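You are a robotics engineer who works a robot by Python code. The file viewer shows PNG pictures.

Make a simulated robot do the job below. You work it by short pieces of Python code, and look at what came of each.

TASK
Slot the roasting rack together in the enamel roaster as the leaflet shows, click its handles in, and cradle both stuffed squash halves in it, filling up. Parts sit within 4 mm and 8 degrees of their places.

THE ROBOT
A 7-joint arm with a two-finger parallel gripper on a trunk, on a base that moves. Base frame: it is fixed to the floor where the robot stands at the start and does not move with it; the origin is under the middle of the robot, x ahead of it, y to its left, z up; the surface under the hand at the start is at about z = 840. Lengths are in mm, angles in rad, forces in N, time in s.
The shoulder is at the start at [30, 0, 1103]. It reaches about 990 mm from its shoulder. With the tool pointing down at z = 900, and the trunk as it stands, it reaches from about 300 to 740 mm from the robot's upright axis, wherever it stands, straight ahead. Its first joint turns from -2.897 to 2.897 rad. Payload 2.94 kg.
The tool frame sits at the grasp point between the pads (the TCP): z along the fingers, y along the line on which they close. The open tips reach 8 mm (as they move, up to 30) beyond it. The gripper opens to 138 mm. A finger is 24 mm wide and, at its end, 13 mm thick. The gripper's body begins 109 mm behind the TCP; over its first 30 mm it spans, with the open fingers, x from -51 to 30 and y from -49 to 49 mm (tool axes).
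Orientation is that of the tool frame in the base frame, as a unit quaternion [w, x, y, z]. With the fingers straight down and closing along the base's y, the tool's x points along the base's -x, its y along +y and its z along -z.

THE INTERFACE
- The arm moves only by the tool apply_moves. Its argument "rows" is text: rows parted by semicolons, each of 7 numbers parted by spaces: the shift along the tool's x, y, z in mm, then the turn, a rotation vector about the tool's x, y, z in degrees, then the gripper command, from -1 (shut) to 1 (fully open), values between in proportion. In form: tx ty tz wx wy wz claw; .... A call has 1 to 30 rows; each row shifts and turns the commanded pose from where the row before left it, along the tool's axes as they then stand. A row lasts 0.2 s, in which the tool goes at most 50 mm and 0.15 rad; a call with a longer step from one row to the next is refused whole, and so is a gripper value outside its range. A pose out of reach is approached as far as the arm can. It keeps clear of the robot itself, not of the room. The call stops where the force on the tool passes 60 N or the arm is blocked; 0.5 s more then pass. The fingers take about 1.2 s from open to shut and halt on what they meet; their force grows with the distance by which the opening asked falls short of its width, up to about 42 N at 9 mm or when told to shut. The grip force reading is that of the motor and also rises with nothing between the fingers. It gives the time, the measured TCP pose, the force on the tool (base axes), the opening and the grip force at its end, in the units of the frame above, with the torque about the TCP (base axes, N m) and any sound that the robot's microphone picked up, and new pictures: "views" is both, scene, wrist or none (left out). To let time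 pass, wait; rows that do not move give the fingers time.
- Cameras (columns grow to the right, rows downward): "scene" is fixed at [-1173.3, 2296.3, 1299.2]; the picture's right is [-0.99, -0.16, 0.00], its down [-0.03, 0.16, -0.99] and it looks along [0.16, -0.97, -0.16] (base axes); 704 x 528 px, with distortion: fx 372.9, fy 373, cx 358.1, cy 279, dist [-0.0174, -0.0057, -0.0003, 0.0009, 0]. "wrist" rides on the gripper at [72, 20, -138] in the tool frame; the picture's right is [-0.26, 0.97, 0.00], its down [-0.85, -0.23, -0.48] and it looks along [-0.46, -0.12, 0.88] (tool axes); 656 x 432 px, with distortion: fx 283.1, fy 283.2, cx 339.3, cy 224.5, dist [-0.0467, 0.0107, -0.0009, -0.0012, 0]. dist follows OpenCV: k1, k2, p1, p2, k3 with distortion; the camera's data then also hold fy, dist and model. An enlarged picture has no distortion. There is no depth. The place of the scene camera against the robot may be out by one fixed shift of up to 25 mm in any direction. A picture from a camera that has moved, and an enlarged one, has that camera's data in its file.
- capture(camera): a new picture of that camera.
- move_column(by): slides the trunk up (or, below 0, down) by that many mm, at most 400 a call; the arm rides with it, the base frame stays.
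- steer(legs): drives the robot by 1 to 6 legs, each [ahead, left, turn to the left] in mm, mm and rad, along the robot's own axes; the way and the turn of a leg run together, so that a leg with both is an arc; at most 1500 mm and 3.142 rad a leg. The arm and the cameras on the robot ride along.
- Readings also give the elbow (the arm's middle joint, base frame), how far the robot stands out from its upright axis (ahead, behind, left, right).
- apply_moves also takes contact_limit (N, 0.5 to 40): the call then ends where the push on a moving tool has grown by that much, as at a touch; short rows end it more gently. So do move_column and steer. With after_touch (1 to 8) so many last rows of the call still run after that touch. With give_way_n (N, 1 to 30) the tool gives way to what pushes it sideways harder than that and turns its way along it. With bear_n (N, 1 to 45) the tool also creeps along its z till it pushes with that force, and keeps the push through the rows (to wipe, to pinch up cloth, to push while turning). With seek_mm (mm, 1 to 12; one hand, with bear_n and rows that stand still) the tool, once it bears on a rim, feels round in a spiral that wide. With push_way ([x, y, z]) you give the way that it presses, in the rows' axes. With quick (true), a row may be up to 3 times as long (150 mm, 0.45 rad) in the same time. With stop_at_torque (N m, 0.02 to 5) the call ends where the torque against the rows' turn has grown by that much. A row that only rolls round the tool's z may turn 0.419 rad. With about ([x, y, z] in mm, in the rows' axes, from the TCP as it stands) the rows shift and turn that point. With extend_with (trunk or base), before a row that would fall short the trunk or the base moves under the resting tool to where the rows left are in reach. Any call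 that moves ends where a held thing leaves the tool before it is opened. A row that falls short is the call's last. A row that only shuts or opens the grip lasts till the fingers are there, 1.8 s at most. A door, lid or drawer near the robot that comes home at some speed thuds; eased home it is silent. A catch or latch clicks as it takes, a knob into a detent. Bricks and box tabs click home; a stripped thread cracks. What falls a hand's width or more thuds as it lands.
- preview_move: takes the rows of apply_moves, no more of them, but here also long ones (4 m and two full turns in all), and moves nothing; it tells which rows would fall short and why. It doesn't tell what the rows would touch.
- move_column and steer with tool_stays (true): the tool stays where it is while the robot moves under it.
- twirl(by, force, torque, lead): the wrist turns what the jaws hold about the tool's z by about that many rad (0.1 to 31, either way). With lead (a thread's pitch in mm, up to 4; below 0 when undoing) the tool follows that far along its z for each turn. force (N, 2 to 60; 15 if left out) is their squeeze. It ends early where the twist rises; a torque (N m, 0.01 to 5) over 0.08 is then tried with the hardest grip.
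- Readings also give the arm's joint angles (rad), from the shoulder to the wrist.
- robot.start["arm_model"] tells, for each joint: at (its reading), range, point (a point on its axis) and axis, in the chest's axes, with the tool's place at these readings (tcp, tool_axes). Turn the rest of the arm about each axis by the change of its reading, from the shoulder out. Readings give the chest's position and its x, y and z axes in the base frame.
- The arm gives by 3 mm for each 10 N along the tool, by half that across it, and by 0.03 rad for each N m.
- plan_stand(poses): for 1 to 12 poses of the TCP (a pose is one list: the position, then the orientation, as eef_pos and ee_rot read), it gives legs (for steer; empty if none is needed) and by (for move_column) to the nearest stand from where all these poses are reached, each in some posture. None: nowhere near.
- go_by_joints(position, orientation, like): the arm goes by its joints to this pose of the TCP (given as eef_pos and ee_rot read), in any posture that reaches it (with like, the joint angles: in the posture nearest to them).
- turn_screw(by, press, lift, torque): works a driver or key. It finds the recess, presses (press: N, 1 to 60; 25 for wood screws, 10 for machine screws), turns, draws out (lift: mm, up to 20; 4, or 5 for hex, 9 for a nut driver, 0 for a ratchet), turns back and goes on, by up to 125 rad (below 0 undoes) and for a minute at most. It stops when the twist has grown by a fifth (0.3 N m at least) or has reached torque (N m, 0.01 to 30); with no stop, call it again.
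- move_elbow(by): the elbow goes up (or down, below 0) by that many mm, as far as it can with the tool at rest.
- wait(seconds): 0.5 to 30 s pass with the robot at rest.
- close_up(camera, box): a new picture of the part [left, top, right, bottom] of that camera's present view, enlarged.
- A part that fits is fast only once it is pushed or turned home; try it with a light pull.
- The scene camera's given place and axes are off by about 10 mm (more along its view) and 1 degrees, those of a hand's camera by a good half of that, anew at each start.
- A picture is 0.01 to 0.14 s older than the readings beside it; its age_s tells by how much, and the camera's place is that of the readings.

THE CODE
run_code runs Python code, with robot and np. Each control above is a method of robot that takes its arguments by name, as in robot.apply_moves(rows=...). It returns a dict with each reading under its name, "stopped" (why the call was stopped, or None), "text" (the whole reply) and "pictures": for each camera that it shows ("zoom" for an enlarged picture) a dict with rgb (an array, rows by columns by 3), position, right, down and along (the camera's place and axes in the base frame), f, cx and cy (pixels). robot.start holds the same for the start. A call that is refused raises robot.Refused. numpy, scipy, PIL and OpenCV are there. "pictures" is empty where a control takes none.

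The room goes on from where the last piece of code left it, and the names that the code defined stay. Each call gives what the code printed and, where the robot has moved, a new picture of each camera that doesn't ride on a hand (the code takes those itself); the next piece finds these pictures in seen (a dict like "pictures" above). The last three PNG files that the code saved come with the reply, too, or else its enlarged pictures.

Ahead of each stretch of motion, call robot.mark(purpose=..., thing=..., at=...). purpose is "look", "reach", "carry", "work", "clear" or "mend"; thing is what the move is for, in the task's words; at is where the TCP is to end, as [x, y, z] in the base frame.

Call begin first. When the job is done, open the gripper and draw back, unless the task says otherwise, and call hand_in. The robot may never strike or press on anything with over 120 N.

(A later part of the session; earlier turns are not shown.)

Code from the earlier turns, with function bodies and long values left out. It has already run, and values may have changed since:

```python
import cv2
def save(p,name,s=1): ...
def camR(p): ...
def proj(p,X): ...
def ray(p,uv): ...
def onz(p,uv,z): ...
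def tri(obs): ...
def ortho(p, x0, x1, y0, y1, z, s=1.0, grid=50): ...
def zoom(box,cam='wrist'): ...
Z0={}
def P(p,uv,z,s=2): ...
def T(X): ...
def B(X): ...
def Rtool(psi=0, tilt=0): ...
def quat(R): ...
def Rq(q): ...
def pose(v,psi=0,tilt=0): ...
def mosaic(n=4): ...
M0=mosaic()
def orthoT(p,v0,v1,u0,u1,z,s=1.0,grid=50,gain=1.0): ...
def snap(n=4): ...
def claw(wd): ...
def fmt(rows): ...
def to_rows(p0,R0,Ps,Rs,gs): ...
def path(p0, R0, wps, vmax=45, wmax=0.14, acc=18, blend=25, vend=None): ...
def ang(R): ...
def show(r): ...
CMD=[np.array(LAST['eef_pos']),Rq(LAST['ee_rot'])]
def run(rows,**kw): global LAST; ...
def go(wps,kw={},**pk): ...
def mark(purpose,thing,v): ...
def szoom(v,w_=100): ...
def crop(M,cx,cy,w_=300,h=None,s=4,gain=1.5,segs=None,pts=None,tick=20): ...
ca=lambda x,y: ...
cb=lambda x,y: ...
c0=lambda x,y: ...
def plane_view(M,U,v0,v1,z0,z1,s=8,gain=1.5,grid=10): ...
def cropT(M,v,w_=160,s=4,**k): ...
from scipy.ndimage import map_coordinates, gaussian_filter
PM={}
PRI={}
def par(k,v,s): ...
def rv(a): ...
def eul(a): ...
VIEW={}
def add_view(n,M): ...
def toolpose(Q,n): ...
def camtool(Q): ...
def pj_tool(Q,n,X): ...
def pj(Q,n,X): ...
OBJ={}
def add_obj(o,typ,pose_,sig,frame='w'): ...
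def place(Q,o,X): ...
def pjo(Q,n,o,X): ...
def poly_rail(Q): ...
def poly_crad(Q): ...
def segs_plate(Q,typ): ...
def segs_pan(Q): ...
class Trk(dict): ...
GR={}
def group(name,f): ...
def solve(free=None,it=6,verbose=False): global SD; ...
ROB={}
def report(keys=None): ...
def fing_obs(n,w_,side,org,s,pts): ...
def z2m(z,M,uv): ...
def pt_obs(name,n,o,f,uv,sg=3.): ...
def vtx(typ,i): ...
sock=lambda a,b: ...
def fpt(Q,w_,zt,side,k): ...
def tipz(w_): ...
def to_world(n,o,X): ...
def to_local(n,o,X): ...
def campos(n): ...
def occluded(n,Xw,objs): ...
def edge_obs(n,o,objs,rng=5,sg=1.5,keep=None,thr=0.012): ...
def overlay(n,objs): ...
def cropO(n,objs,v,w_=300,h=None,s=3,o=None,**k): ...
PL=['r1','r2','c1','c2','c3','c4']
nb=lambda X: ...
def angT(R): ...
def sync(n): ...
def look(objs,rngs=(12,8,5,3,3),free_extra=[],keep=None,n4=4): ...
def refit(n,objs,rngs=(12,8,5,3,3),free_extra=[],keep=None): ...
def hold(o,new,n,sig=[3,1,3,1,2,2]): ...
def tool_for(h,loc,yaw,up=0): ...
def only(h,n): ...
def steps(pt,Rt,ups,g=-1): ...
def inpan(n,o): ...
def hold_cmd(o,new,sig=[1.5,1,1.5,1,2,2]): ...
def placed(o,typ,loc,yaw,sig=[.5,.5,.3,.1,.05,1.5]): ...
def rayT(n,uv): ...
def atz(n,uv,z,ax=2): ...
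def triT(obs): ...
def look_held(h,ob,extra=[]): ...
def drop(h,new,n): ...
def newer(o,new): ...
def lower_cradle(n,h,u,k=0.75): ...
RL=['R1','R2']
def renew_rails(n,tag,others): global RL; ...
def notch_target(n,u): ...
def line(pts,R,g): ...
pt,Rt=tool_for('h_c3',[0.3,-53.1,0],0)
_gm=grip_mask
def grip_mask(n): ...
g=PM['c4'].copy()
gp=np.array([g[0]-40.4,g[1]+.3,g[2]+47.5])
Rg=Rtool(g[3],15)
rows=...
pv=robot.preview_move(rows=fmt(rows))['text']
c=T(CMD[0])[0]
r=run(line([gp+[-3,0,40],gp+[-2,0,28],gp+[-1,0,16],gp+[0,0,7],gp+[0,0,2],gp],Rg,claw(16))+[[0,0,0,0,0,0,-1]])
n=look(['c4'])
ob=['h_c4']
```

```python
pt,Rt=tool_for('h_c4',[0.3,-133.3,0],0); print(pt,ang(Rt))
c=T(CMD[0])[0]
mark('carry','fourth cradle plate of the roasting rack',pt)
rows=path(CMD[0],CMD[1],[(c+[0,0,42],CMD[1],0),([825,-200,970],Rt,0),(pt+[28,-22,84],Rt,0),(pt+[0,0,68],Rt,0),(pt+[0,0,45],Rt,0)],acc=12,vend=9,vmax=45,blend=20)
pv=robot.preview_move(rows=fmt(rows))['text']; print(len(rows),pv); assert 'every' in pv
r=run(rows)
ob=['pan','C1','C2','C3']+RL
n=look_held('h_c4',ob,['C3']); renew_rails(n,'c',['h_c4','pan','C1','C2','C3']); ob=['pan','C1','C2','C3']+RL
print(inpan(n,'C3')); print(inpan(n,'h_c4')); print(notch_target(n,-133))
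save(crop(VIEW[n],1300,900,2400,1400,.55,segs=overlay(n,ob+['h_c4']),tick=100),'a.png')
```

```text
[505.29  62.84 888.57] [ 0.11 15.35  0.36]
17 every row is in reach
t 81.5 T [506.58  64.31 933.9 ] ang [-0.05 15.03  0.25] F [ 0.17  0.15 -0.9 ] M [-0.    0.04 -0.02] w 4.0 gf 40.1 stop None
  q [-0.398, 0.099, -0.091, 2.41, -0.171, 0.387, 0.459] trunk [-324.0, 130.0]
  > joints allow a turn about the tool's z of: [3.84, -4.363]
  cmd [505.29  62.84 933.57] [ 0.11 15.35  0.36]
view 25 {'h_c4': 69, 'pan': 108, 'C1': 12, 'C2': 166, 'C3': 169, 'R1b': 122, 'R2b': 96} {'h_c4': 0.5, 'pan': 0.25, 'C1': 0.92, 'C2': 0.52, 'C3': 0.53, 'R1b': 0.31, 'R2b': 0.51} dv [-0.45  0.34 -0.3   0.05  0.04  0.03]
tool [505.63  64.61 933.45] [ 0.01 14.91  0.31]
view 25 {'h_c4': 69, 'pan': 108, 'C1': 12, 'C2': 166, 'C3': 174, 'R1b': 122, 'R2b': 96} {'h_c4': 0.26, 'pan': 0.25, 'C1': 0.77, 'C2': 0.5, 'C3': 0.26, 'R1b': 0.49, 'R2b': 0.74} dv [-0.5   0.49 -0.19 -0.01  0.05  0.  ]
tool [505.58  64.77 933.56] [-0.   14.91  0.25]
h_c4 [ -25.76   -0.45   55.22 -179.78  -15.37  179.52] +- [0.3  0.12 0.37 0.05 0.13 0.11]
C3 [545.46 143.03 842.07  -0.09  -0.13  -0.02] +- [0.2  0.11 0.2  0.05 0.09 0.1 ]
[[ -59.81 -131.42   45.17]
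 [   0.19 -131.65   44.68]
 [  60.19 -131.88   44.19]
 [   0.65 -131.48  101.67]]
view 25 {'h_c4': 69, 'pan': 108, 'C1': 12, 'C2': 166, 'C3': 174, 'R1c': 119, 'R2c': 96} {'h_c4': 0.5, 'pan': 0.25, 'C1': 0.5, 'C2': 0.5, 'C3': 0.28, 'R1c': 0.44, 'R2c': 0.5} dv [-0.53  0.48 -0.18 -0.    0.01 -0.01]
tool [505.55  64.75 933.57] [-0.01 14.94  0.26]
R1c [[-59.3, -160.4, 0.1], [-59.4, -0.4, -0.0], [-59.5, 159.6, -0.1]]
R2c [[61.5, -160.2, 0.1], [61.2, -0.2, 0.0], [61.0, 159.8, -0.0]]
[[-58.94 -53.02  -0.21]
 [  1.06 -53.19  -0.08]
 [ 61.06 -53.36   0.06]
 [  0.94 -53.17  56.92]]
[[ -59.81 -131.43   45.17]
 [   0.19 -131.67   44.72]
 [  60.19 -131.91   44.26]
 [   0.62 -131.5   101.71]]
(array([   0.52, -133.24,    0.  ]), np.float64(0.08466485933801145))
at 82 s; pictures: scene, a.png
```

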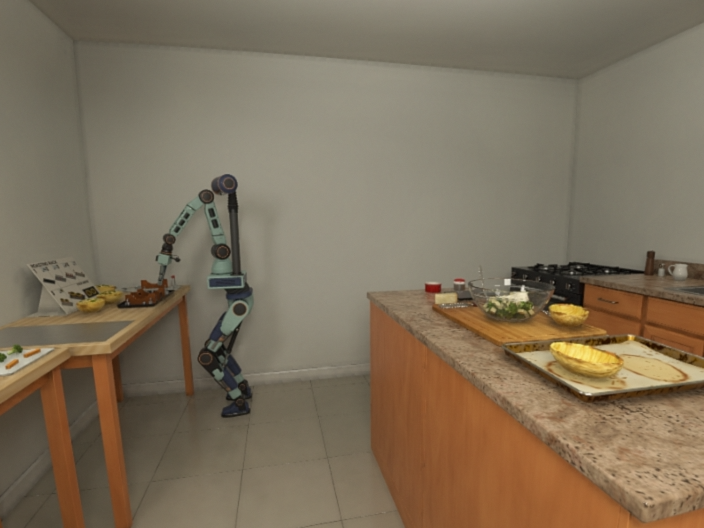

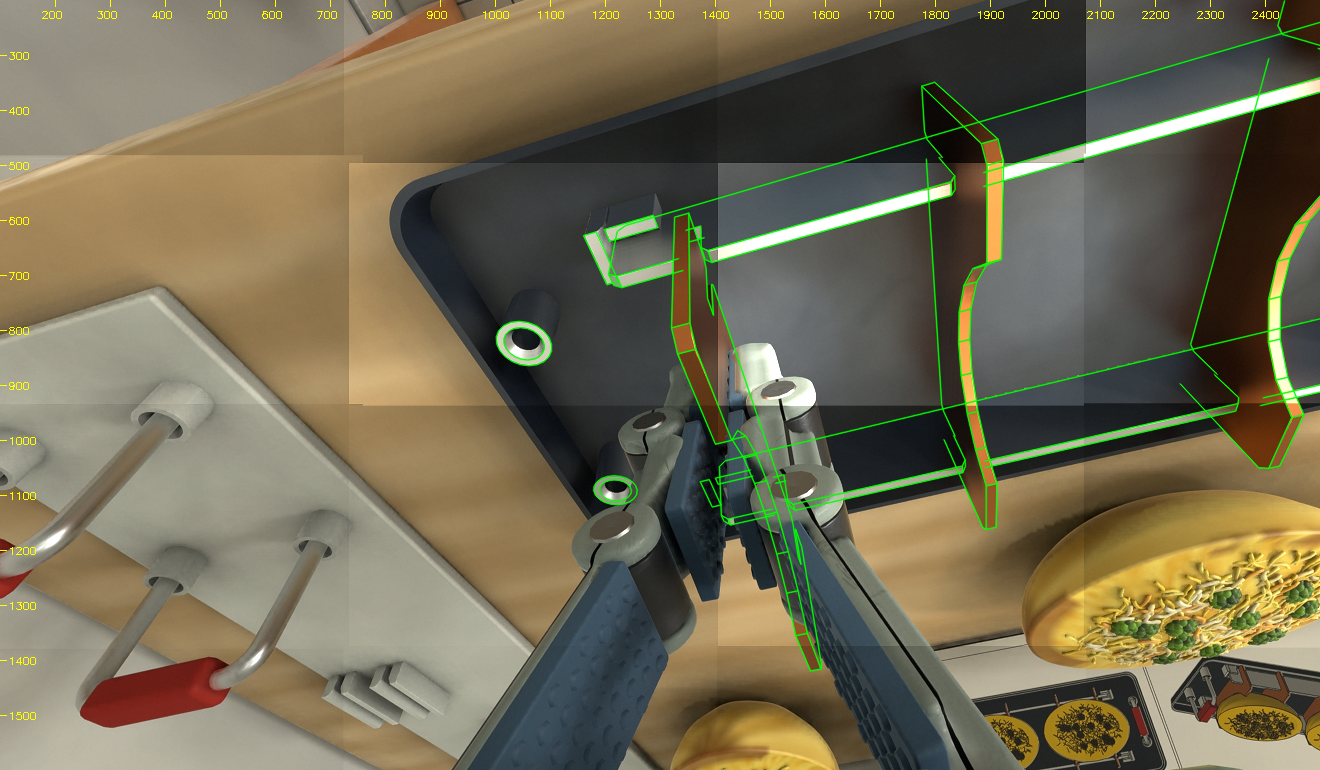

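```python
sync(n)
r=lower_cradle(n,'h_c4',-133,k=0.7)
n=look_held('h_c4',ob)
save(crop(VIEW[n],1300,900,2400,1400,.5,segs=overlay(n,ob+['h_c4']),tick=100),'a.png')
save(szoom([545,150,880],70),'b.png',1.4)
save(crop(VIEW['25'],440,1220,800,760,1.5,tick=50),'c.png')
```

```text
seen tool [505.55  64.75 933.57] [-0.01 14.94  0.26] minus cmd [0.26 1.91 0.  ] [-0.13 -0.41 -0.1 ]
from [505.55  64.75 933.57] to [505.58  63.44 888.68] [ 0.15 15.2   0.37]
t 85.2 T [504.48  63.12 889.8 ] ang [ 0.08 15.37  0.16] F [-0.22 -0.02  0.7 ] M [-0.02  0.09 -0.01] w 4.0 gf 39.8 stop stopped in row 16: the force on the tool changed by as much as was asked; the commanded pose now lies on the row's line, as far along as the tool got
  q [-0.426, 0.223, -0.122, 2.447, -0.232, 0.22, 0.529] trunk [-324.0, 130.0]
  > joints allow a turn about the tool's z of: [3.84, -4.538]
  > stopped in row 16: the force on the tool changed by as much as was asked; the commanded pose now lies on the row's line, as far along as the tool got
  cmd [505.58  63.44 880.68] [ 0.15 15.2   0.37]
view 26 {'h_c4': 59, 'pan': 107, 'C1': 0, 'C2': 100, 'C3': 163, 'R1c': 86, 'R2c': 86} {'h_c4': 0.5, 'pan': 0.41, 'C2': 0.69, 'C3': 0.68, 'R1c': 0.52, 'R2c': 0.64} dv [ 0.73  0.45  0.03 -0.06 -0.17 -0.13]
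tool [505.84  63.85 888.75] [-0.02 15.53  0.1 ]
view 26 {'h_c4': 59, 'pan': 106, 'C1': 0, 'C2': 100, 'C3': 163, 'R1c': 83, 'R2c': 86} {'h_c4': 0.5, 'pan': 0.43, 'C2': 0.72, 'C3': 0.73, 'R1c': 0.51, 'R2c': 0.73} dv [ 0.73  0.46  0.02 -0.06 -0.17 -0.14]
tool [505.84  63.86 888.74] [-0.02 15.54  0.1 ]
h_c4 [ -25.63   -0.37   55.15 -179.82  -15.46  179.64] +- [0.42 0.16 0.5  0.06 0.17 0.13]
[[ -59.18 -132.4     0.24]
 [   0.82 -132.64    0.32]
 [  60.82 -132.88    0.39]
 [   0.75 -132.42   57.32]]
at 85 s; pictures: scene, a.png, b.png, c.png
```

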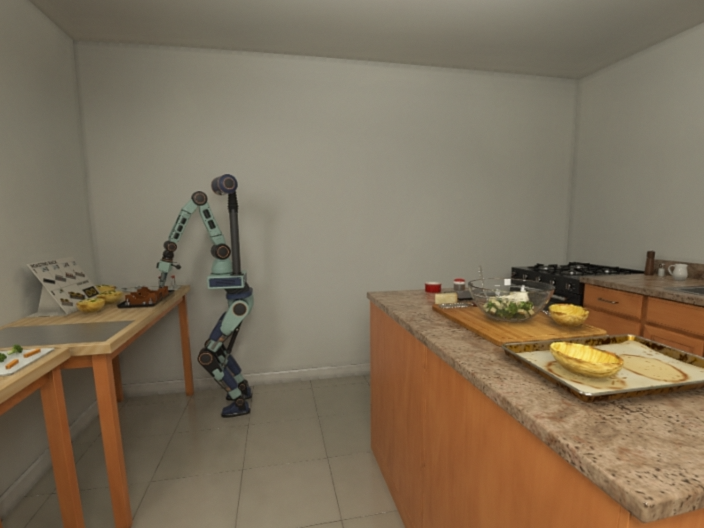

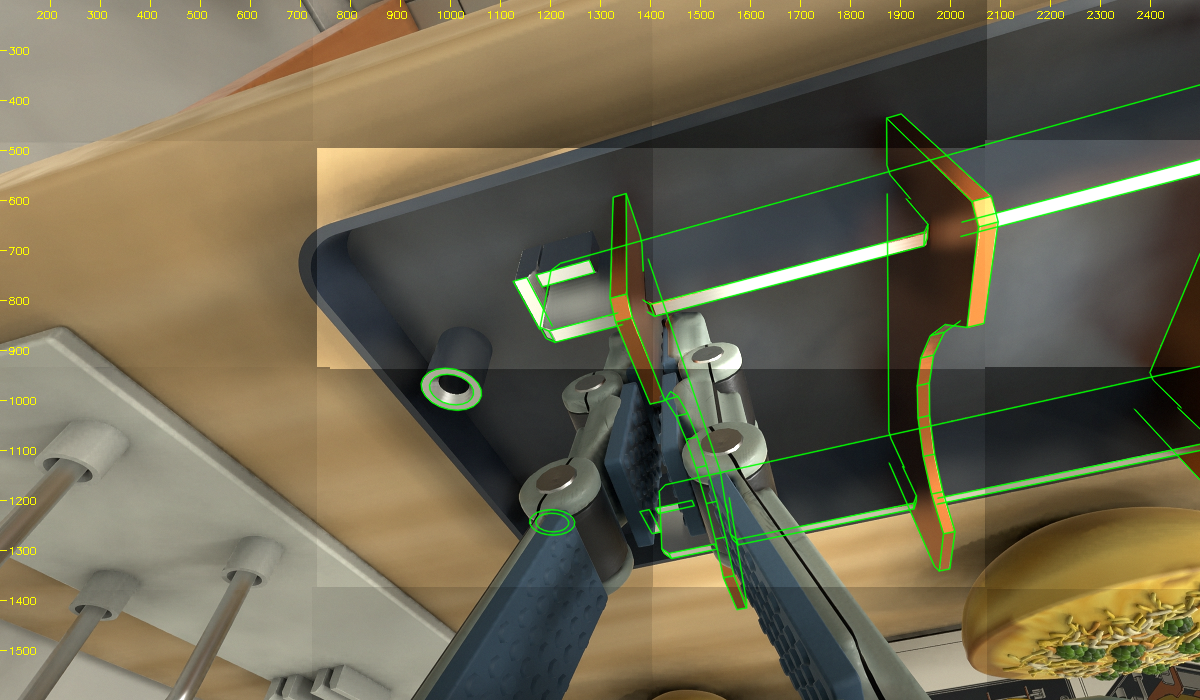

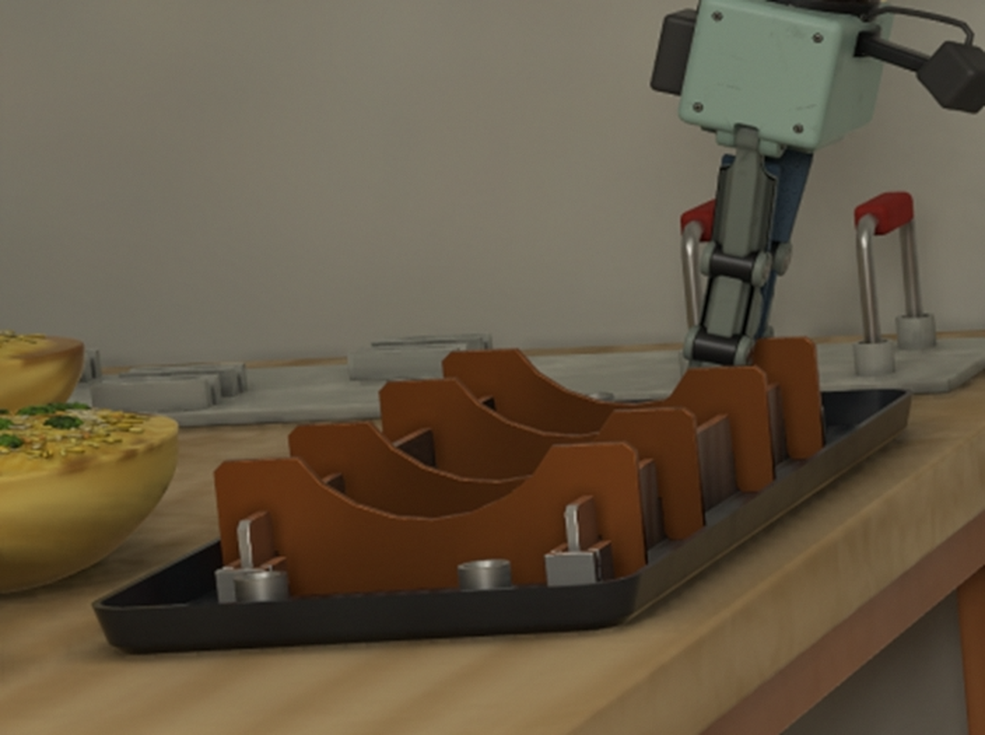

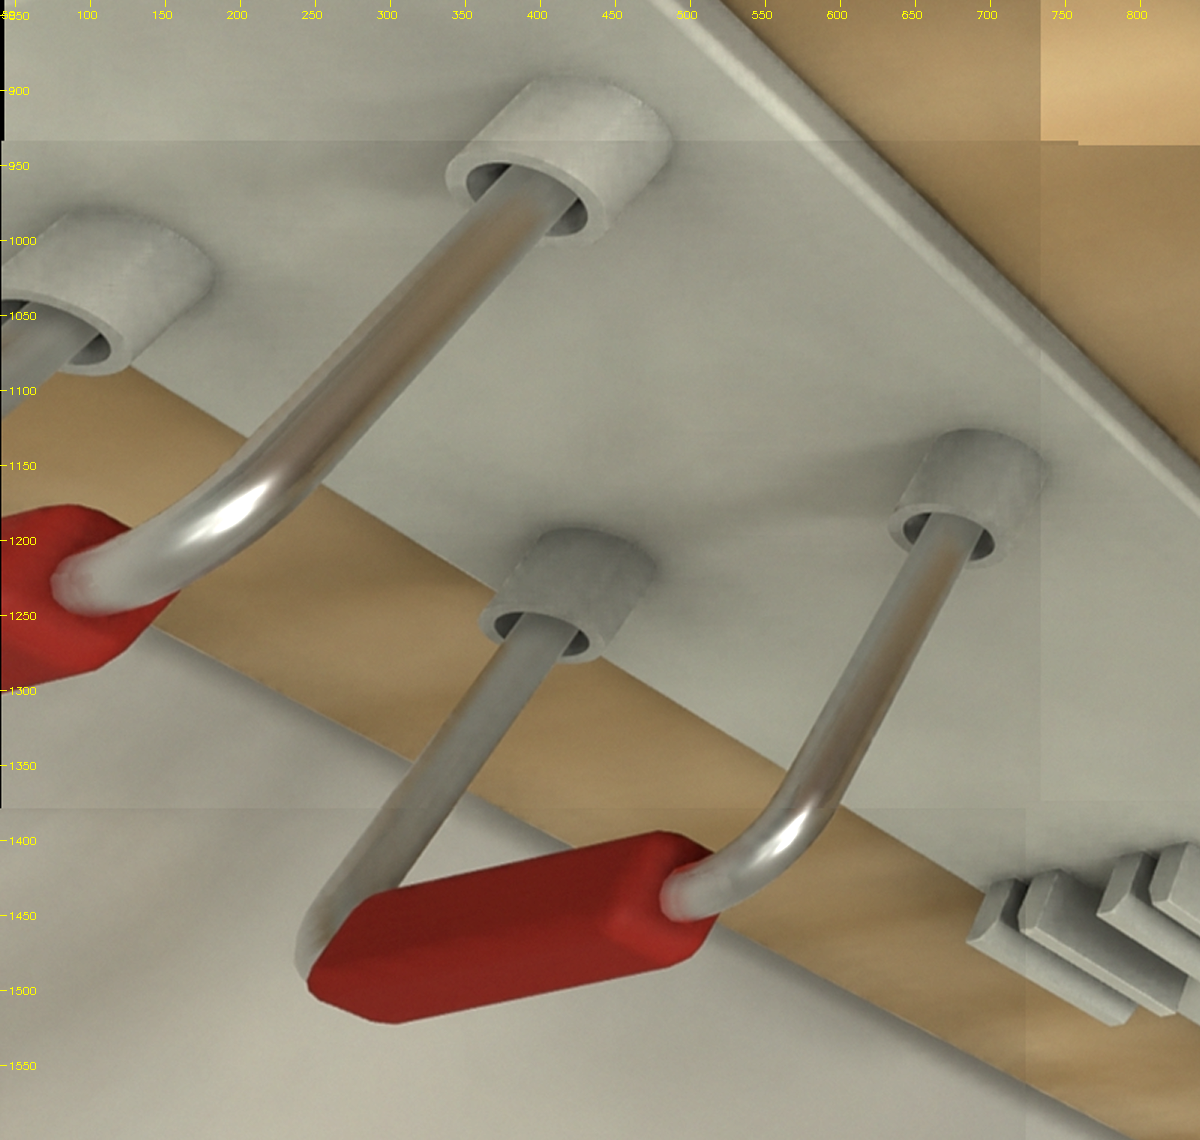

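```python
NC4=n
c25=lambda x,y:np.array([40+x/1.5,840+y/1.5]); h0=lambda x,y:z2m(Z0['hand'],M0,c0(x,y))
print(triT([('25',c25(512,928)),('0',h0(643,743))]), triT([('25',c25(948,538)),('0',h0(789,500))]), triT([('0',h0(391,497)),('1',np.array([535,812.]))]))
par('dhand',[40,3.8,72,12,26,7,7,2.5],[.05,.5,.05,3,2,1.5,1.5,1])  # leg, r, axis height, bend, grip half l,w,h, rounding
def caps_hand(Q):
    a,r_,h,b,l,w_,hh,rc=Q['dhand']; S=[];Rr=[]
    for s in (-1,1):
        pts=[(s*a,0,1),(s*a,0,(h-b)/2),(s*a,0,h-b)]+[(s*(a-b+b*np.cos(t)),0,h-b+b*np.sin(t)) for t in np.arange(1,6)*np.pi/10]
        S+=[(pts[i],pts[i+1]) for i in range(len(pts)-1)]; Rr+=[r_]*(len(pts)-1)
    e=np.array([l-rc,w_-rc,hh-rc])
    for ax in range(3):
        for s1 in (-1,1):
            for s2 in (-1,1):
                S.append((np.roll([-1,s1,s2],ax)*e+[0,0,h],np.roll([1,s1,s2],ax)*e+[0,0,h])); Rr.append(rc)
    return np.array(S,float),np.array(Rr)
def cam_local(Q,n,o):
    pc=camtool(Q)[0]
    if OBJ[o][1]=='w': p,R=toolpose(Q,n); pc=p+R@pc
    return (pc-Q[o][:3])@eul(Q[o][3:])
def hand_pts(Q,n,o,si,fr,sd):
    S,Rr=caps_hand(Q); A=S[si,0]*(1-fr)+S[si,1]*fr; t=S[si,1]-S[si,0]; t=t/np.linalg.norm(t,axis=1)[:,None]
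    m=np.cross(t,A-cam_local(Q,n,o)); m/=np.linalg.norm(m,axis=1)[:,None]
    return A+m*(Rr[si]*sd)[:,None],t
def hand_samples(n,o,zmin=0):
    S,Rr=caps_hand(PM); ln=np.linalg.norm(S[:,1]-S[:,0],axis=1); si=[];fr=[];sd=[]
    for i,l in enumerate(ln):
        k=int(np.clip(round(np.sqrt(l)*1.5),1,12)) if l>5 else 1
        for s in (-1,1): si+=[i]*k; fr+=list((np.arange(k)+.5)/k); sd+=[s]*k
    si=np.array(si);fr=np.array(fr)[:,None];sd=np.array(sd); X,t=hand_pts(PM,n,o,si,fr,sd)
    d=X-cam_local(PM,n,o); d/=np.linalg.norm(d,axis=1)[:,None]; pts=X[:,None]+d[:,None]*np.arange(-100,100,.5)[None,:,None]
    a,r_,h,b,l,w_,hh,rc=PM['dhand']; q=abs(pts-[0,0,h])-[l-rc,w_-rc,hh-rc]; db=(np.linalg.norm(np.maximum(q,0),axis=2)-rc).min(1)
    dt=np.full(len(X),9.)
    for (p0_,p1_) in S[:14]:
        u=p1_-p0_; s=np.clip((pts-p0_)@u/(u@u),0,1); dt=np.minimum(dt,(np.linalg.norm(pts-p0_-s[...,None]*u,axis=2)-r_).min(1))
    ok=(db>-.12)&(dt>-.15)&(X[:,2]>zmin)
    return si[ok],fr[ok],sd[ok]
def search(M,uv,tg,rng,thr=0.012):
    nr=np.c_[-tg[:,1],tg[:,0]]; ds=np.arange(-rng-1,rng+1.01,.25); pr=0
    for a in (-1,0,1):
        q=uv[:,None]+nr[:,None]*ds[None,:,None]+a*tg[:,None]
        pr=pr+np.stack([map_coordinates(M['g'][:,:,c],[q[...,1],q[...,0]],order=1) for c in range(3)],-1)/3
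    G=np.linalg.norm(pr[:,6:]-pr[:,:-6],axis=2)/1.5/1.73; dd=ds[3:-3]
    pk=np.zeros_like(G,bool); pk[:,1:-1]=(G[:,1:-1]>=G[:,2:])&(G[:,1:-1]>G[:,:-2])
    sc=np.where(pk&(G>thr),G*np.exp(-.5*(dd/(rng*.7))**2),0); b=sc.argmax(1)
    return sc.max(1)>0,uv+nr*dd[b,None],nr
_eo=edge_obs; ZMIN={}
def edge_obs(n,o,objs,rng=5,sg=1.5,keep=None,thr=0.012):
    if OBJ[o][0]!='hand': return _eo(n,o,objs,rng,sg,keep,thr)
    M=VIEW[n]; si,fr,sd=hand_samples(n,o,ZMIN.get(o,20)); X,t=hand_pts(PM,n,o,si,fr,sd); uv=pjo(PM,n,o,X); tg=pjo(PM,n,o,X+t)-uv; tg/=np.linalg.norm(tg,axis=1)[:,None]
    if 'mask' not in M: M['mask']=grip_mask(n)
    Hh,Ww=M['mask'].shape; ok=(uv[:,0]>12)&(uv[:,0]<Ww-12)&(uv[:,1]>12)&(uv[:,1]<Hh-12)
    ok[ok]=M['mask'][uv[ok,1].astype(int),uv[ok,0].astype(int)]==0
    if ok.any(): ok[ok]=~occluded(n,to_world(n,o,X[ok]),objs)
    name=f'e{n}_{o}'; GR.pop(name,None)
    if ok.sum()<3: return 0
    k,m,nr=search(M,uv[ok],tg[ok],rng)
    if k.sum()<3: return 0
    si,fr,sd,m,nr=si[ok][k],fr[ok][k],sd[ok][k],m[k],nr[k]
    group(name,lambda Q:((pjo(Q,n,o,hand_pts(Q,n,o,si,fr,sd)[0])-m)*nr).sum(1)/sg); ROB[name]=max(.8,rng/4); return len(si)
_ov=overlay
def overlay(n,objs):
    out=_ov(n,[o for o in objs if OBJ[o][0]!='hand'])
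    for o in objs:
        if OBJ[o][0]=='hand':
            X,t=hand_pts(PM,n,o,*hand_samples(n,o)); out+=list(zip(pjo(PM,n,o,X-t),pjo(PM,n,o,X+t)))
    return out
X2=triT([('25',c25(512,928)),('0',h0(643,743))])[0]; X1=atz('0',h0(391,497),X2[2])
PM['dhand'][2]=PRI['dhand'][0][2]=round(X2[2]-846)
add_obj('k1','hand',[X1[0],X1[1],846.05,90,0,0],[5,5,.1,3,.3,4]); add_obj('k2','hand',[X2[0],X2[1],846.05,90,0,0],[5,5,.1,3,.3,4]); PRI['dhand'][1][2]=4
for rng in (14,10,7,4,3):
    cnt=[edge_obs(v,o,[],rng=rng if v not in '01' else max(3,rng*.6)) for v in ('0','1','25','26') for o in ('k1','k2')]
    solve(['k1','k2','dhand'])
print(cnt); report(['k1','k2','dhand']); print({k:round(float(np.median(abs(GR[k][0](PM)))*1.5),2) for k in GR if '_k' in k})
save(crop(VIEW['25'],440,1220,800,760,1.2,tick=50,segs=overlay('25',['k1','k2'])),'a.png')
save(cropO('0',['k1','k2'],[545,-190,900],500,460,2),'b.png')
```

```text
(array([ 577.  , -187.96,  923.19]), [array([3.2, 2. ]), array([-1.7, -1.1])]) (array([ 578.64, -149.32,  862.95]), [array([0.2, 0.1]), array([-0.1, -0.1])]) (array([ 498.64, -188.56,  922.19]), [array([ 0. , -0.3]), array([-0.2,  0.3])])
[77, 91, 58, 70, 40, 83, 18, 85]
k1 [ 498.68 -189.55  845.99   90.1     0.13    0.14] +- [0.14 0.28 0.09 0.08 0.22 0.12]
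k2 [ 578.5  -189.33  846.11   90.04    0.02    0.16] +- [0.17 0.2  0.09 0.07 0.14 0.12]
dhand [39.98  3.9  75.69 11.79 26.84  7.79  7.88  3.66] +- [0.05 0.02 0.11 0.26 0.18 0.11 0.13 0.44]
{'e0_k1': 0.26, 'e0_k2': 0.27, 'e1_k1': 0.26, 'e1_k2': 0.53, 'e25_k1': 0.23, 'e25_k2': 0.28, 'e26_k1': 0.52, 'e26_k2': 0.53}
at 85 s; pictures: a.png, b.png
```

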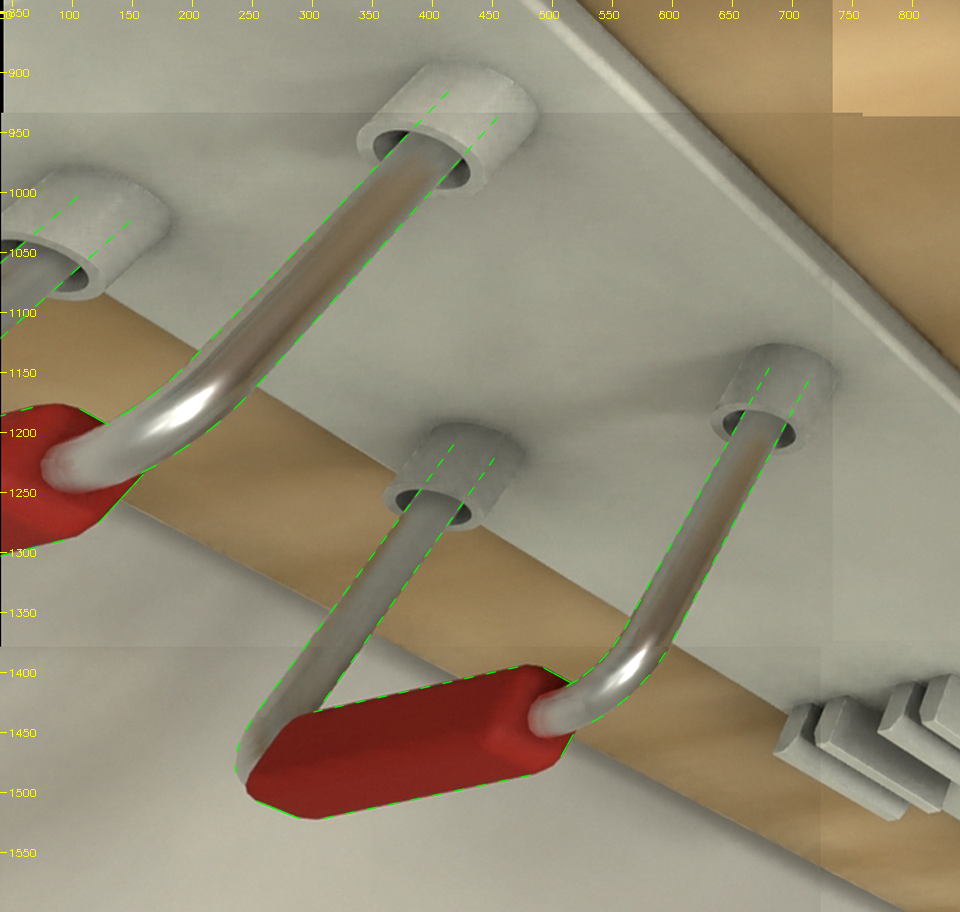

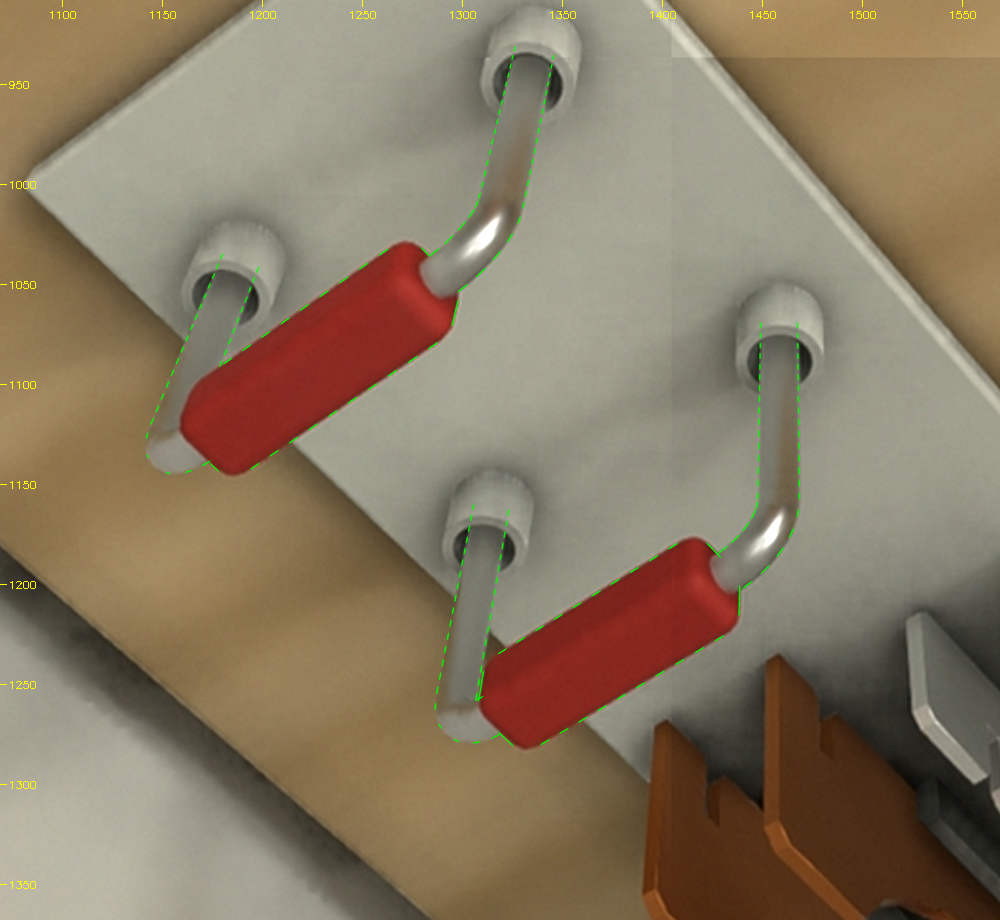

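```python
n=NC4; sync(n); drop('h_c4','C4',n)
PRI['dhand']=(PM['dhand'].copy(),np.array([.02,.03,.05,.2,.1,.1,.1,.3]))
c=T(CMD[0])[0]; g=PM['k2'].copy(); gp=np.array([g[0]+.2,g[1],939.]); Rg=Rtool(g[3]-180)
rows=path(CMD[0],CMD[1],[(c+[0,0,60],CMD[1],16),([518,35,985],Rtool(-6,13),34),(gp+[-7,25,55],Rtool(-87,0),34),(gp+[0,0,32],Rg,34)],acc=14,vend=10,blend=18,vmax=46)
pv=robot.preview_move(rows=fmt(rows))['text']; print(len(rows),pv); assert 'every' in pv
mark('clear','fourth cradle plate of the roasting rack',c+[0,0,60])
r=run([[0,0,0,0,0,0,claw(16)]])
mark('reach','first handle of the roasting rack',gp)
r=run(rows)
ob=['pan','k1','k2']
n=look(ob,rngs=(14,10,6,4,3)); sync(n); print(gp)
save(crop(VIEW[n],1400,900,2000,1700,.6,segs=overlay(n,ob),tick=100),'a.png')
save(szoom([545,-50,920],100),'b.png',1.4)
```

```text
seen tool [505.84  63.86 888.74] [-0.02 15.54  0.1 ] minus cmd [0.27 0.42 8.06] [-0.16  0.34 -0.27]
17 every row is in reach
t 85.8 T [504.61  63.17 889.8 ] ang [ 0.08 15.37  0.16] F [ 0.61 -0.35  0.9 ] M [ 0.03 -0.01  0.02] w 16.4 gf 0.0 stop None
  q [-0.426, 0.223, -0.122, 2.447, -0.232, 0.22, 0.529] trunk [-324.0, 130.0]
  > mean force: [-0.04, -0.13, -0.23]
  > joints allow a turn about the tool's z of: [3.84, -4.538]
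  cmd [505.84  63.86 888.74] [-0.02 15.54  0.1 ]
t 89.7 T [ 580.39 -189.19  970.  ] ang [-89.57  -0.51  -0.06] F [ 0.56 -0.22 -0.3 ] M [ 0.01 -0.   -0.02] w 34.0 gf 0.2 stop None
  q [0.017, 0.403, -0.417, 1.841, 0.206, 0.944, 1.037] trunk [-324.0, 130.0]
  > joints allow a turn about the tool's z of: [2.618, -5.061]
  cmd [ 578.7  -189.33  971.  ] [-89.96  -0.     0.  ]
view 27 {'pan': 0, 'k1': 54, 'k2': 66} {'k1': 0.25, 'k2': 0.5} dv [-0.34  0.05 -0.36  0.01  0.04  0.02]
tool [ 579.32 -189.03  969.89] [-89.51  -0.5   -0.17]
seen tool [ 579.32 -189.03  969.89] [-89.51  -0.5   -0.17] minus cmd [ 0.62  0.29 -1.11] [ 0.46 -0.5  -0.17]
[ 578.7  -189.33  939.  ]
at 90 s; pictures: scene, a.png, b.png
```

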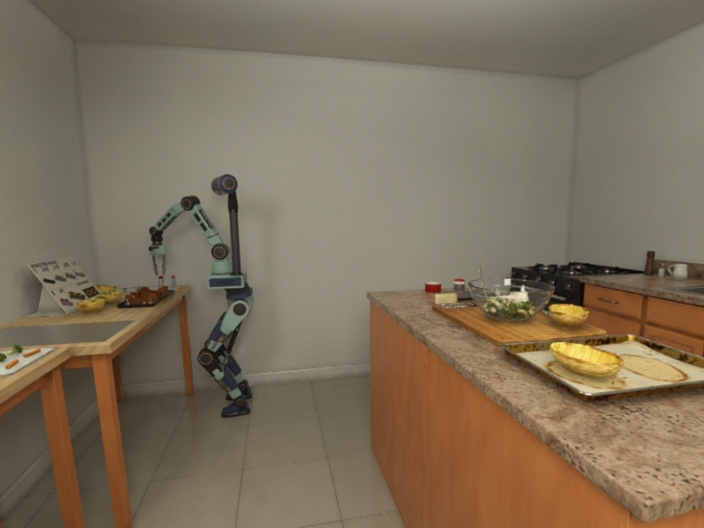

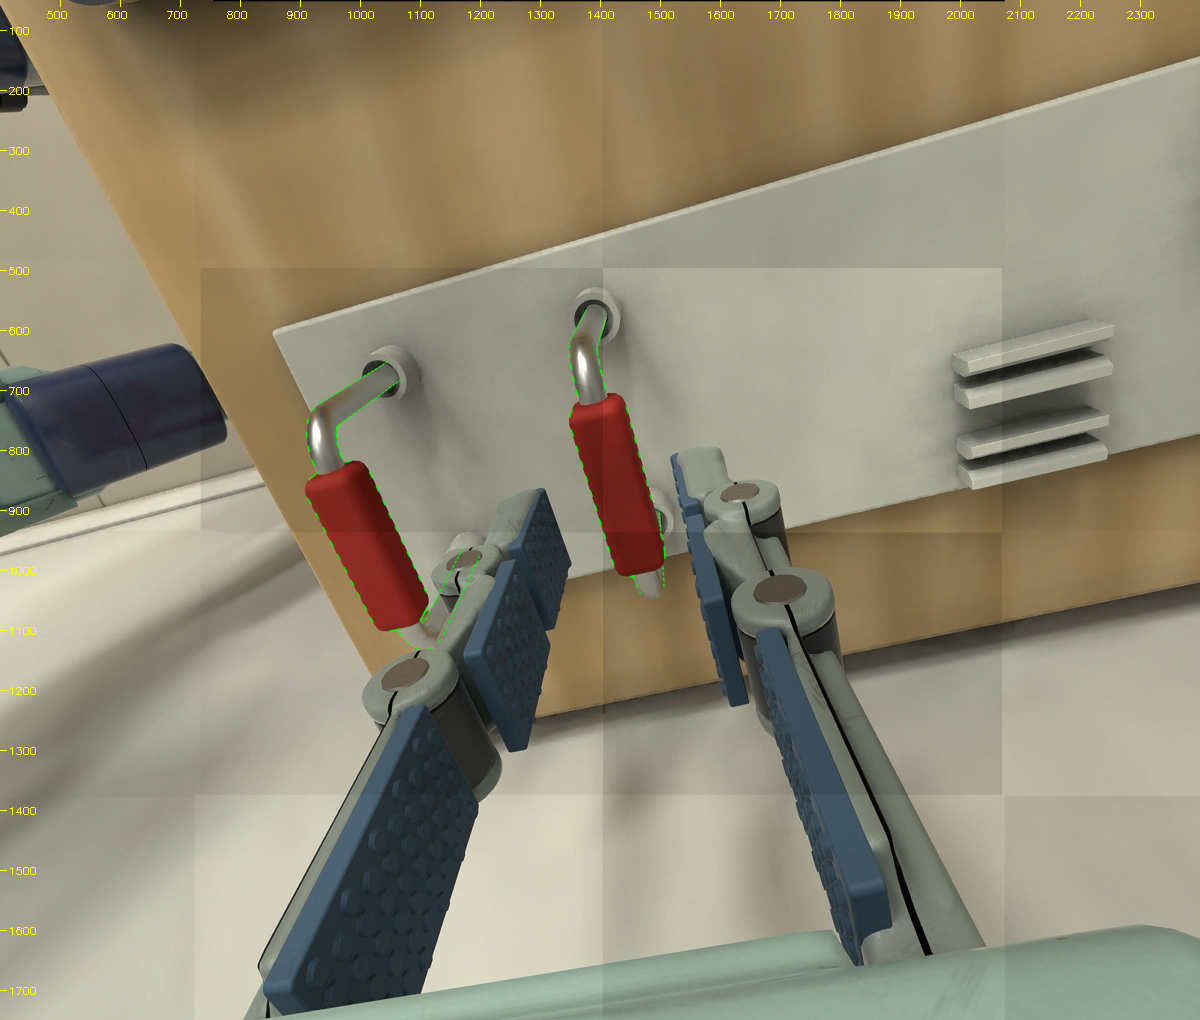

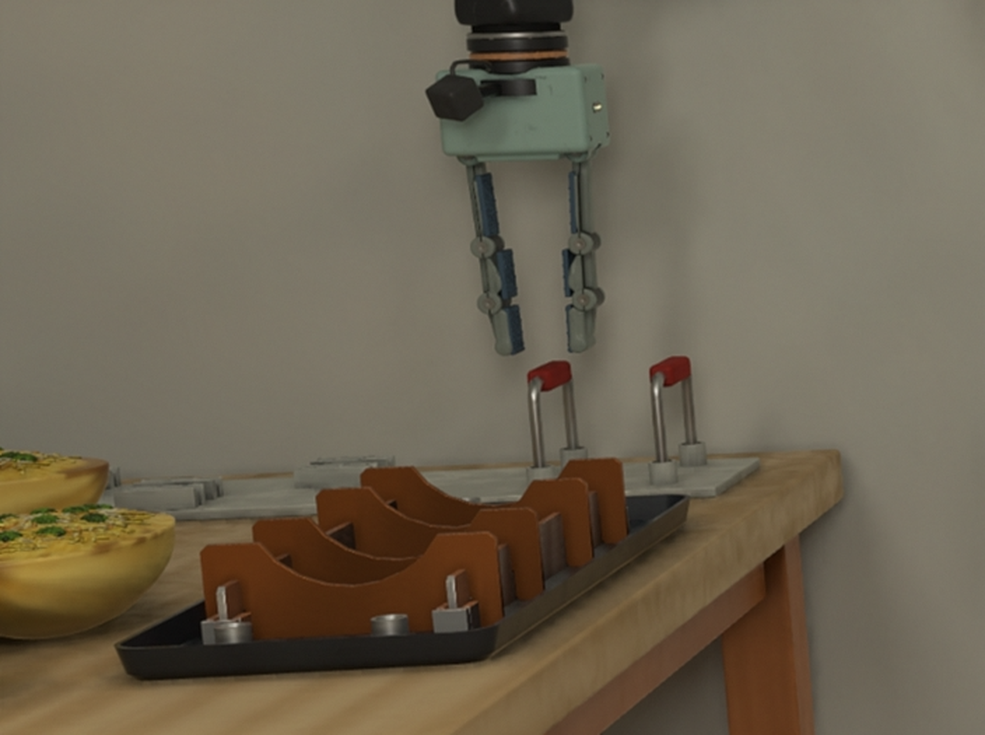

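```python
Rg=Rtool(-89.8,-0.15)
r=run(line([gp+[0,0,23],gp+[0,0,12],gp+[0,0,4],gp],Rg,claw(34))+[[0,0,0,0,0,0,-1]])
n=look(['k1'],rngs=(14,10,6,4,3)); sync(n); hold_cmd('k2','h_k2',[1,1,.5,1,1,3]); ob=['h_k2','k1']
refit(n,ob,(14,10,8,5,3,3),['h_k2']); report(['h_k2']); print(PRI['h_k2'][0])
save(crop(VIEW[n],1300,900,1200,1000,1,segs=overlay(n,ob),tick=100),'a.png')
save(szoom([560,-190,920],50),'b.png',1.4)
```

```text
t 91.5 T [ 578.49 -189.61  937.7 ] ang [-90.08   0.19   0.13] F [-0.6  -0.41  0.  ] M [-0.02 -0.02  0.  ] w 16.0 gf 42.1 stop None
  q [0.023, 0.449, -0.405, 1.881, 0.227, 0.853, 1.03] trunk [-324.0, 130.0]
  > joints allow a turn about the tool's z of: [2.618, -5.061]
  cmd [ 578.7  -189.33  939.  ] [-89.8   -0.15  -0.  ]
view 28 {'k1': 76} {'k1': 0.25} dv [ 0.05 -0.12  0.59 -0.01 -0.    0.04]
tool [ 579.61 -189.6   938.09] [-89.97   0.16   0.08]
seen tool [ 579.61 -189.6   938.09] [-89.97   0.16   0.08] minus cmd [ 0.91 -0.27 -0.91] [-0.17  0.31  0.08]
view 28 {'h_k2': 45, 'k1': 76} {'h_k2': 0.49, 'k1': 0.26} dv [ 0.06 -0.11  0.6  -0.01 -0.    0.03]
tool [ 579.62 -189.59  938.1 ] [-89.97   0.16   0.09]
h_k2 [   1.24   -0.57   91.91    0.06    0.57 -179.59] +- [0.52 0.36 0.38 0.16 0.42 0.27]
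[   0.52   -0.15   91.98   -0.      0.13 -179.76]
at 92 s; pictures: scene, a.png, b.png
```

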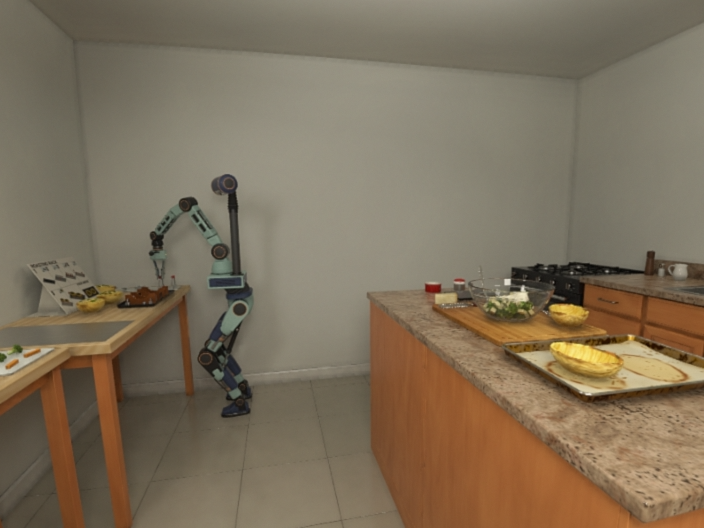

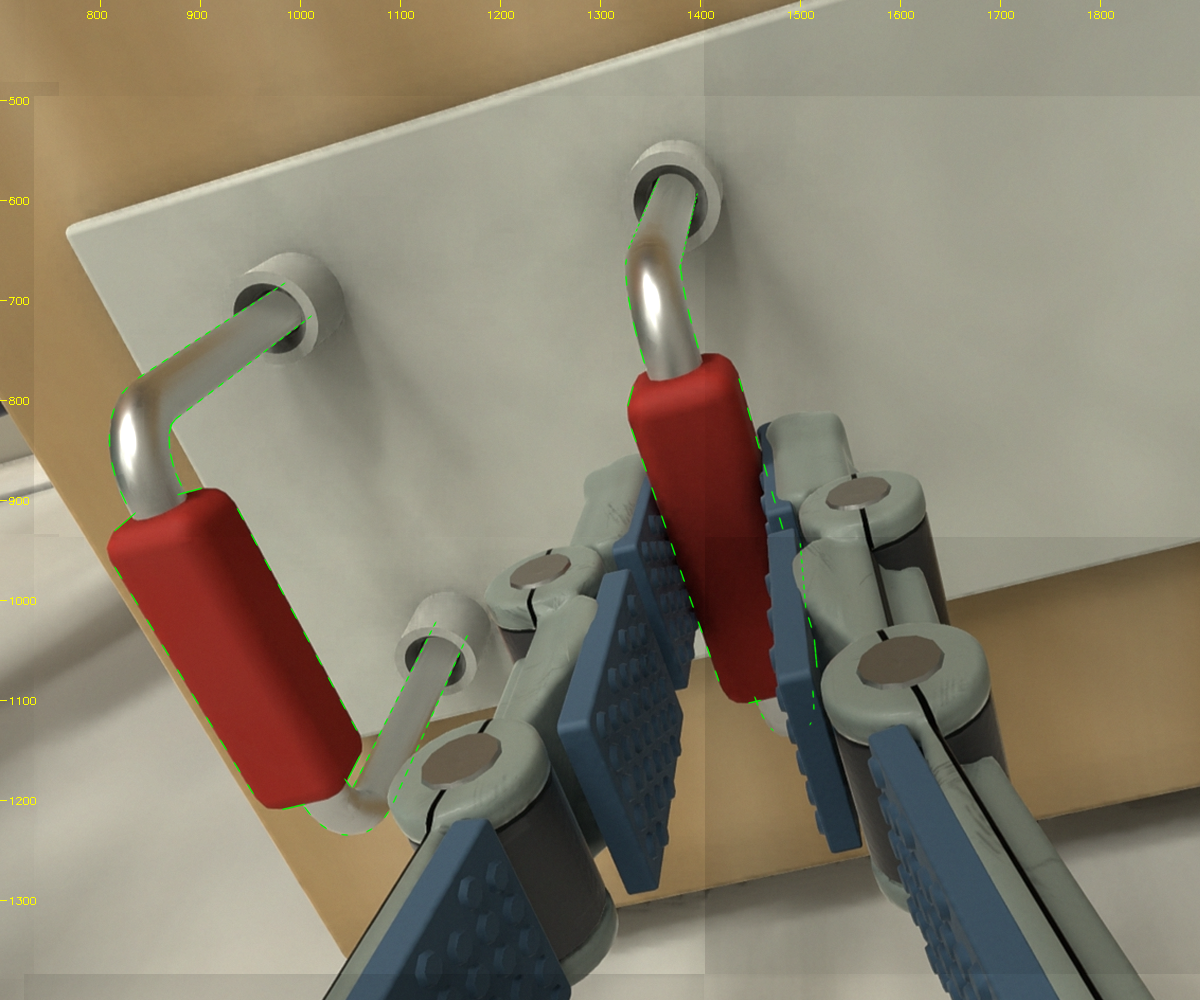

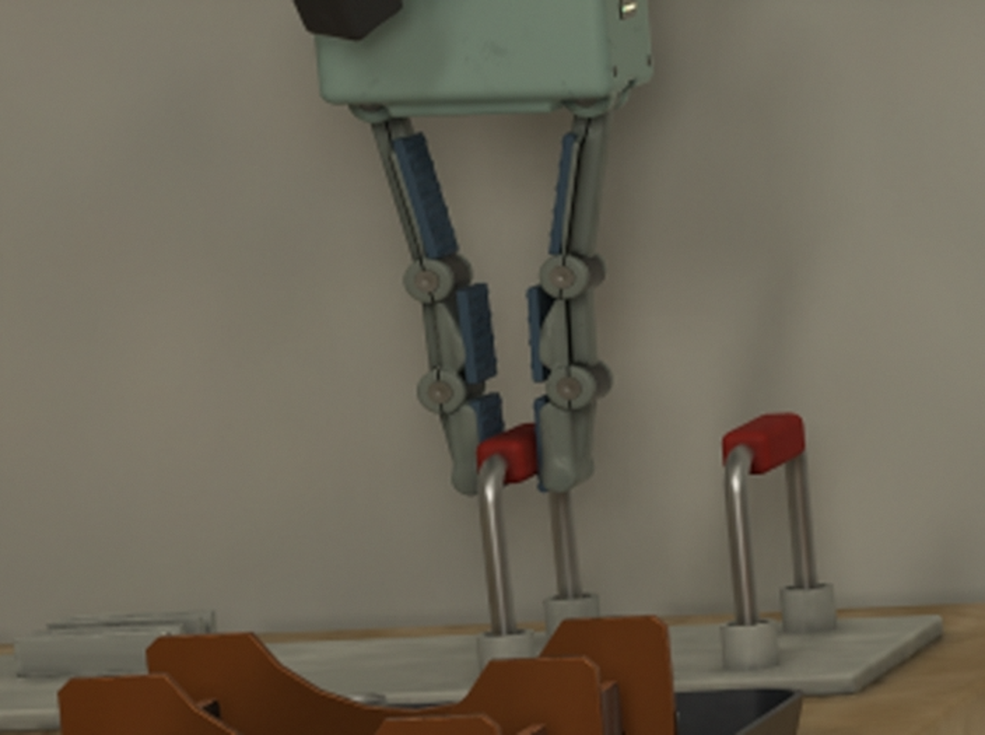

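```python
PM['h_k2'][[0,4]]=PRI['h_k2'][0][[0,4]]; PRI['h_k2'][1][4]=.4
pt,Rt=tool_for('h_k2',[0,202,0],180); print(pt,ang(Rt))
c=T(CMD[0])[0]
mark('carry','first handle of the roasting rack',pt)
rows=path(CMD[0],CMD[1],[(c+[0,0,52],CMD[1],0),([577,-145,1020],Rtool(-84),0),(pt+[2,-25,88],Rtool(-2),0),(pt+[0,0,68],Rt,0),(pt+[0,0,33],Rt,0)],acc=12,vend=9,vmax=46,blend=18)
pv=robot.preview_move(rows=fmt(rows))['text']; print(len(rows),pv); assert 'every' in pv
r=run(rows)
ob=['pan','C1','C2','C3','C4']+RL; ZMIN['h_k2']=4
n=look_held('h_k2',ob)
save(crop(VIEW[n],1300,800,1000,900,1.2,segs=overlay(n,ob+['h_k2']),tick=100),'a.png')
save(szoom([545,398,900],60),'b.png',1.6)
```

```text
[544.39 398.13 934.06] [0.13 0.13 0.41]
20 every row is in reach
t 96.0 T [545.71 396.87 969.1 ] ang [-0.1   0.11  0.56] F [ 0.74 -0.3  -0.5 ] M [-0.04 -0.02 -0.01] w 16.0 gf 42.0 stop None
  q [-0.733, 0.681, 0.133, 1.347, -0.087, 1.112, 0.873] trunk [-324.0, 130.0]
  > joints allow a turn about the tool's z of: [2.618, -4.363]
  cmd [544.39 398.13 967.06] [0.13 0.13 0.41]
view 29 {'h_k2': 52, 'pan': 191, 'C1': 109, 'C2': 173, 'C3': 166, 'C4': 103, 'R1c': 122, 'R2c': 84} {'h_k2': 1.13, 'pan': 0.27, 'C1': 0.79, 'C2': 0.75, 'C3': 1.03, 'C4': 0.79, 'R1c': 0.52, 'R2c': 0.28} dv [-0.08  0.46 -0.57  0.08 -0.05  0.07]
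tool [545.3  396.96 968.14] [0.06 0.16 0.64]
view 29 {'h_k2': 51, 'pan': 192, 'C1': 109, 'C2': 173, 'C3': 166, 'C4': 103, 'R1c': 122, 'R2c': 84} {'h_k2': 0.37, 'pan': 0.25, 'C1': 0.75, 'C2': 0.75, 'C3': 1.0, 'C4': 0.75, 'R1c': 0.5, 'R2c': 0.25} dv [-0.09  0.45 -0.58  0.08 -0.06  0.07]
tool [545.29 396.95 968.14] [0.06 0.16 0.64]
h_k2 [   1.     -0.73   91.8     0.18    0.22 -179.45] +- [0.36 0.29 0.41 0.14 0.28 0.21]
[[ 60.47 200.84  34.12]
 [  0.47 201.03  34.19]
 [-59.53 201.23  34.25]
 [  0.53 200.94  91.19]]
at 96 s; pictures: scene, a.png, b.png
```

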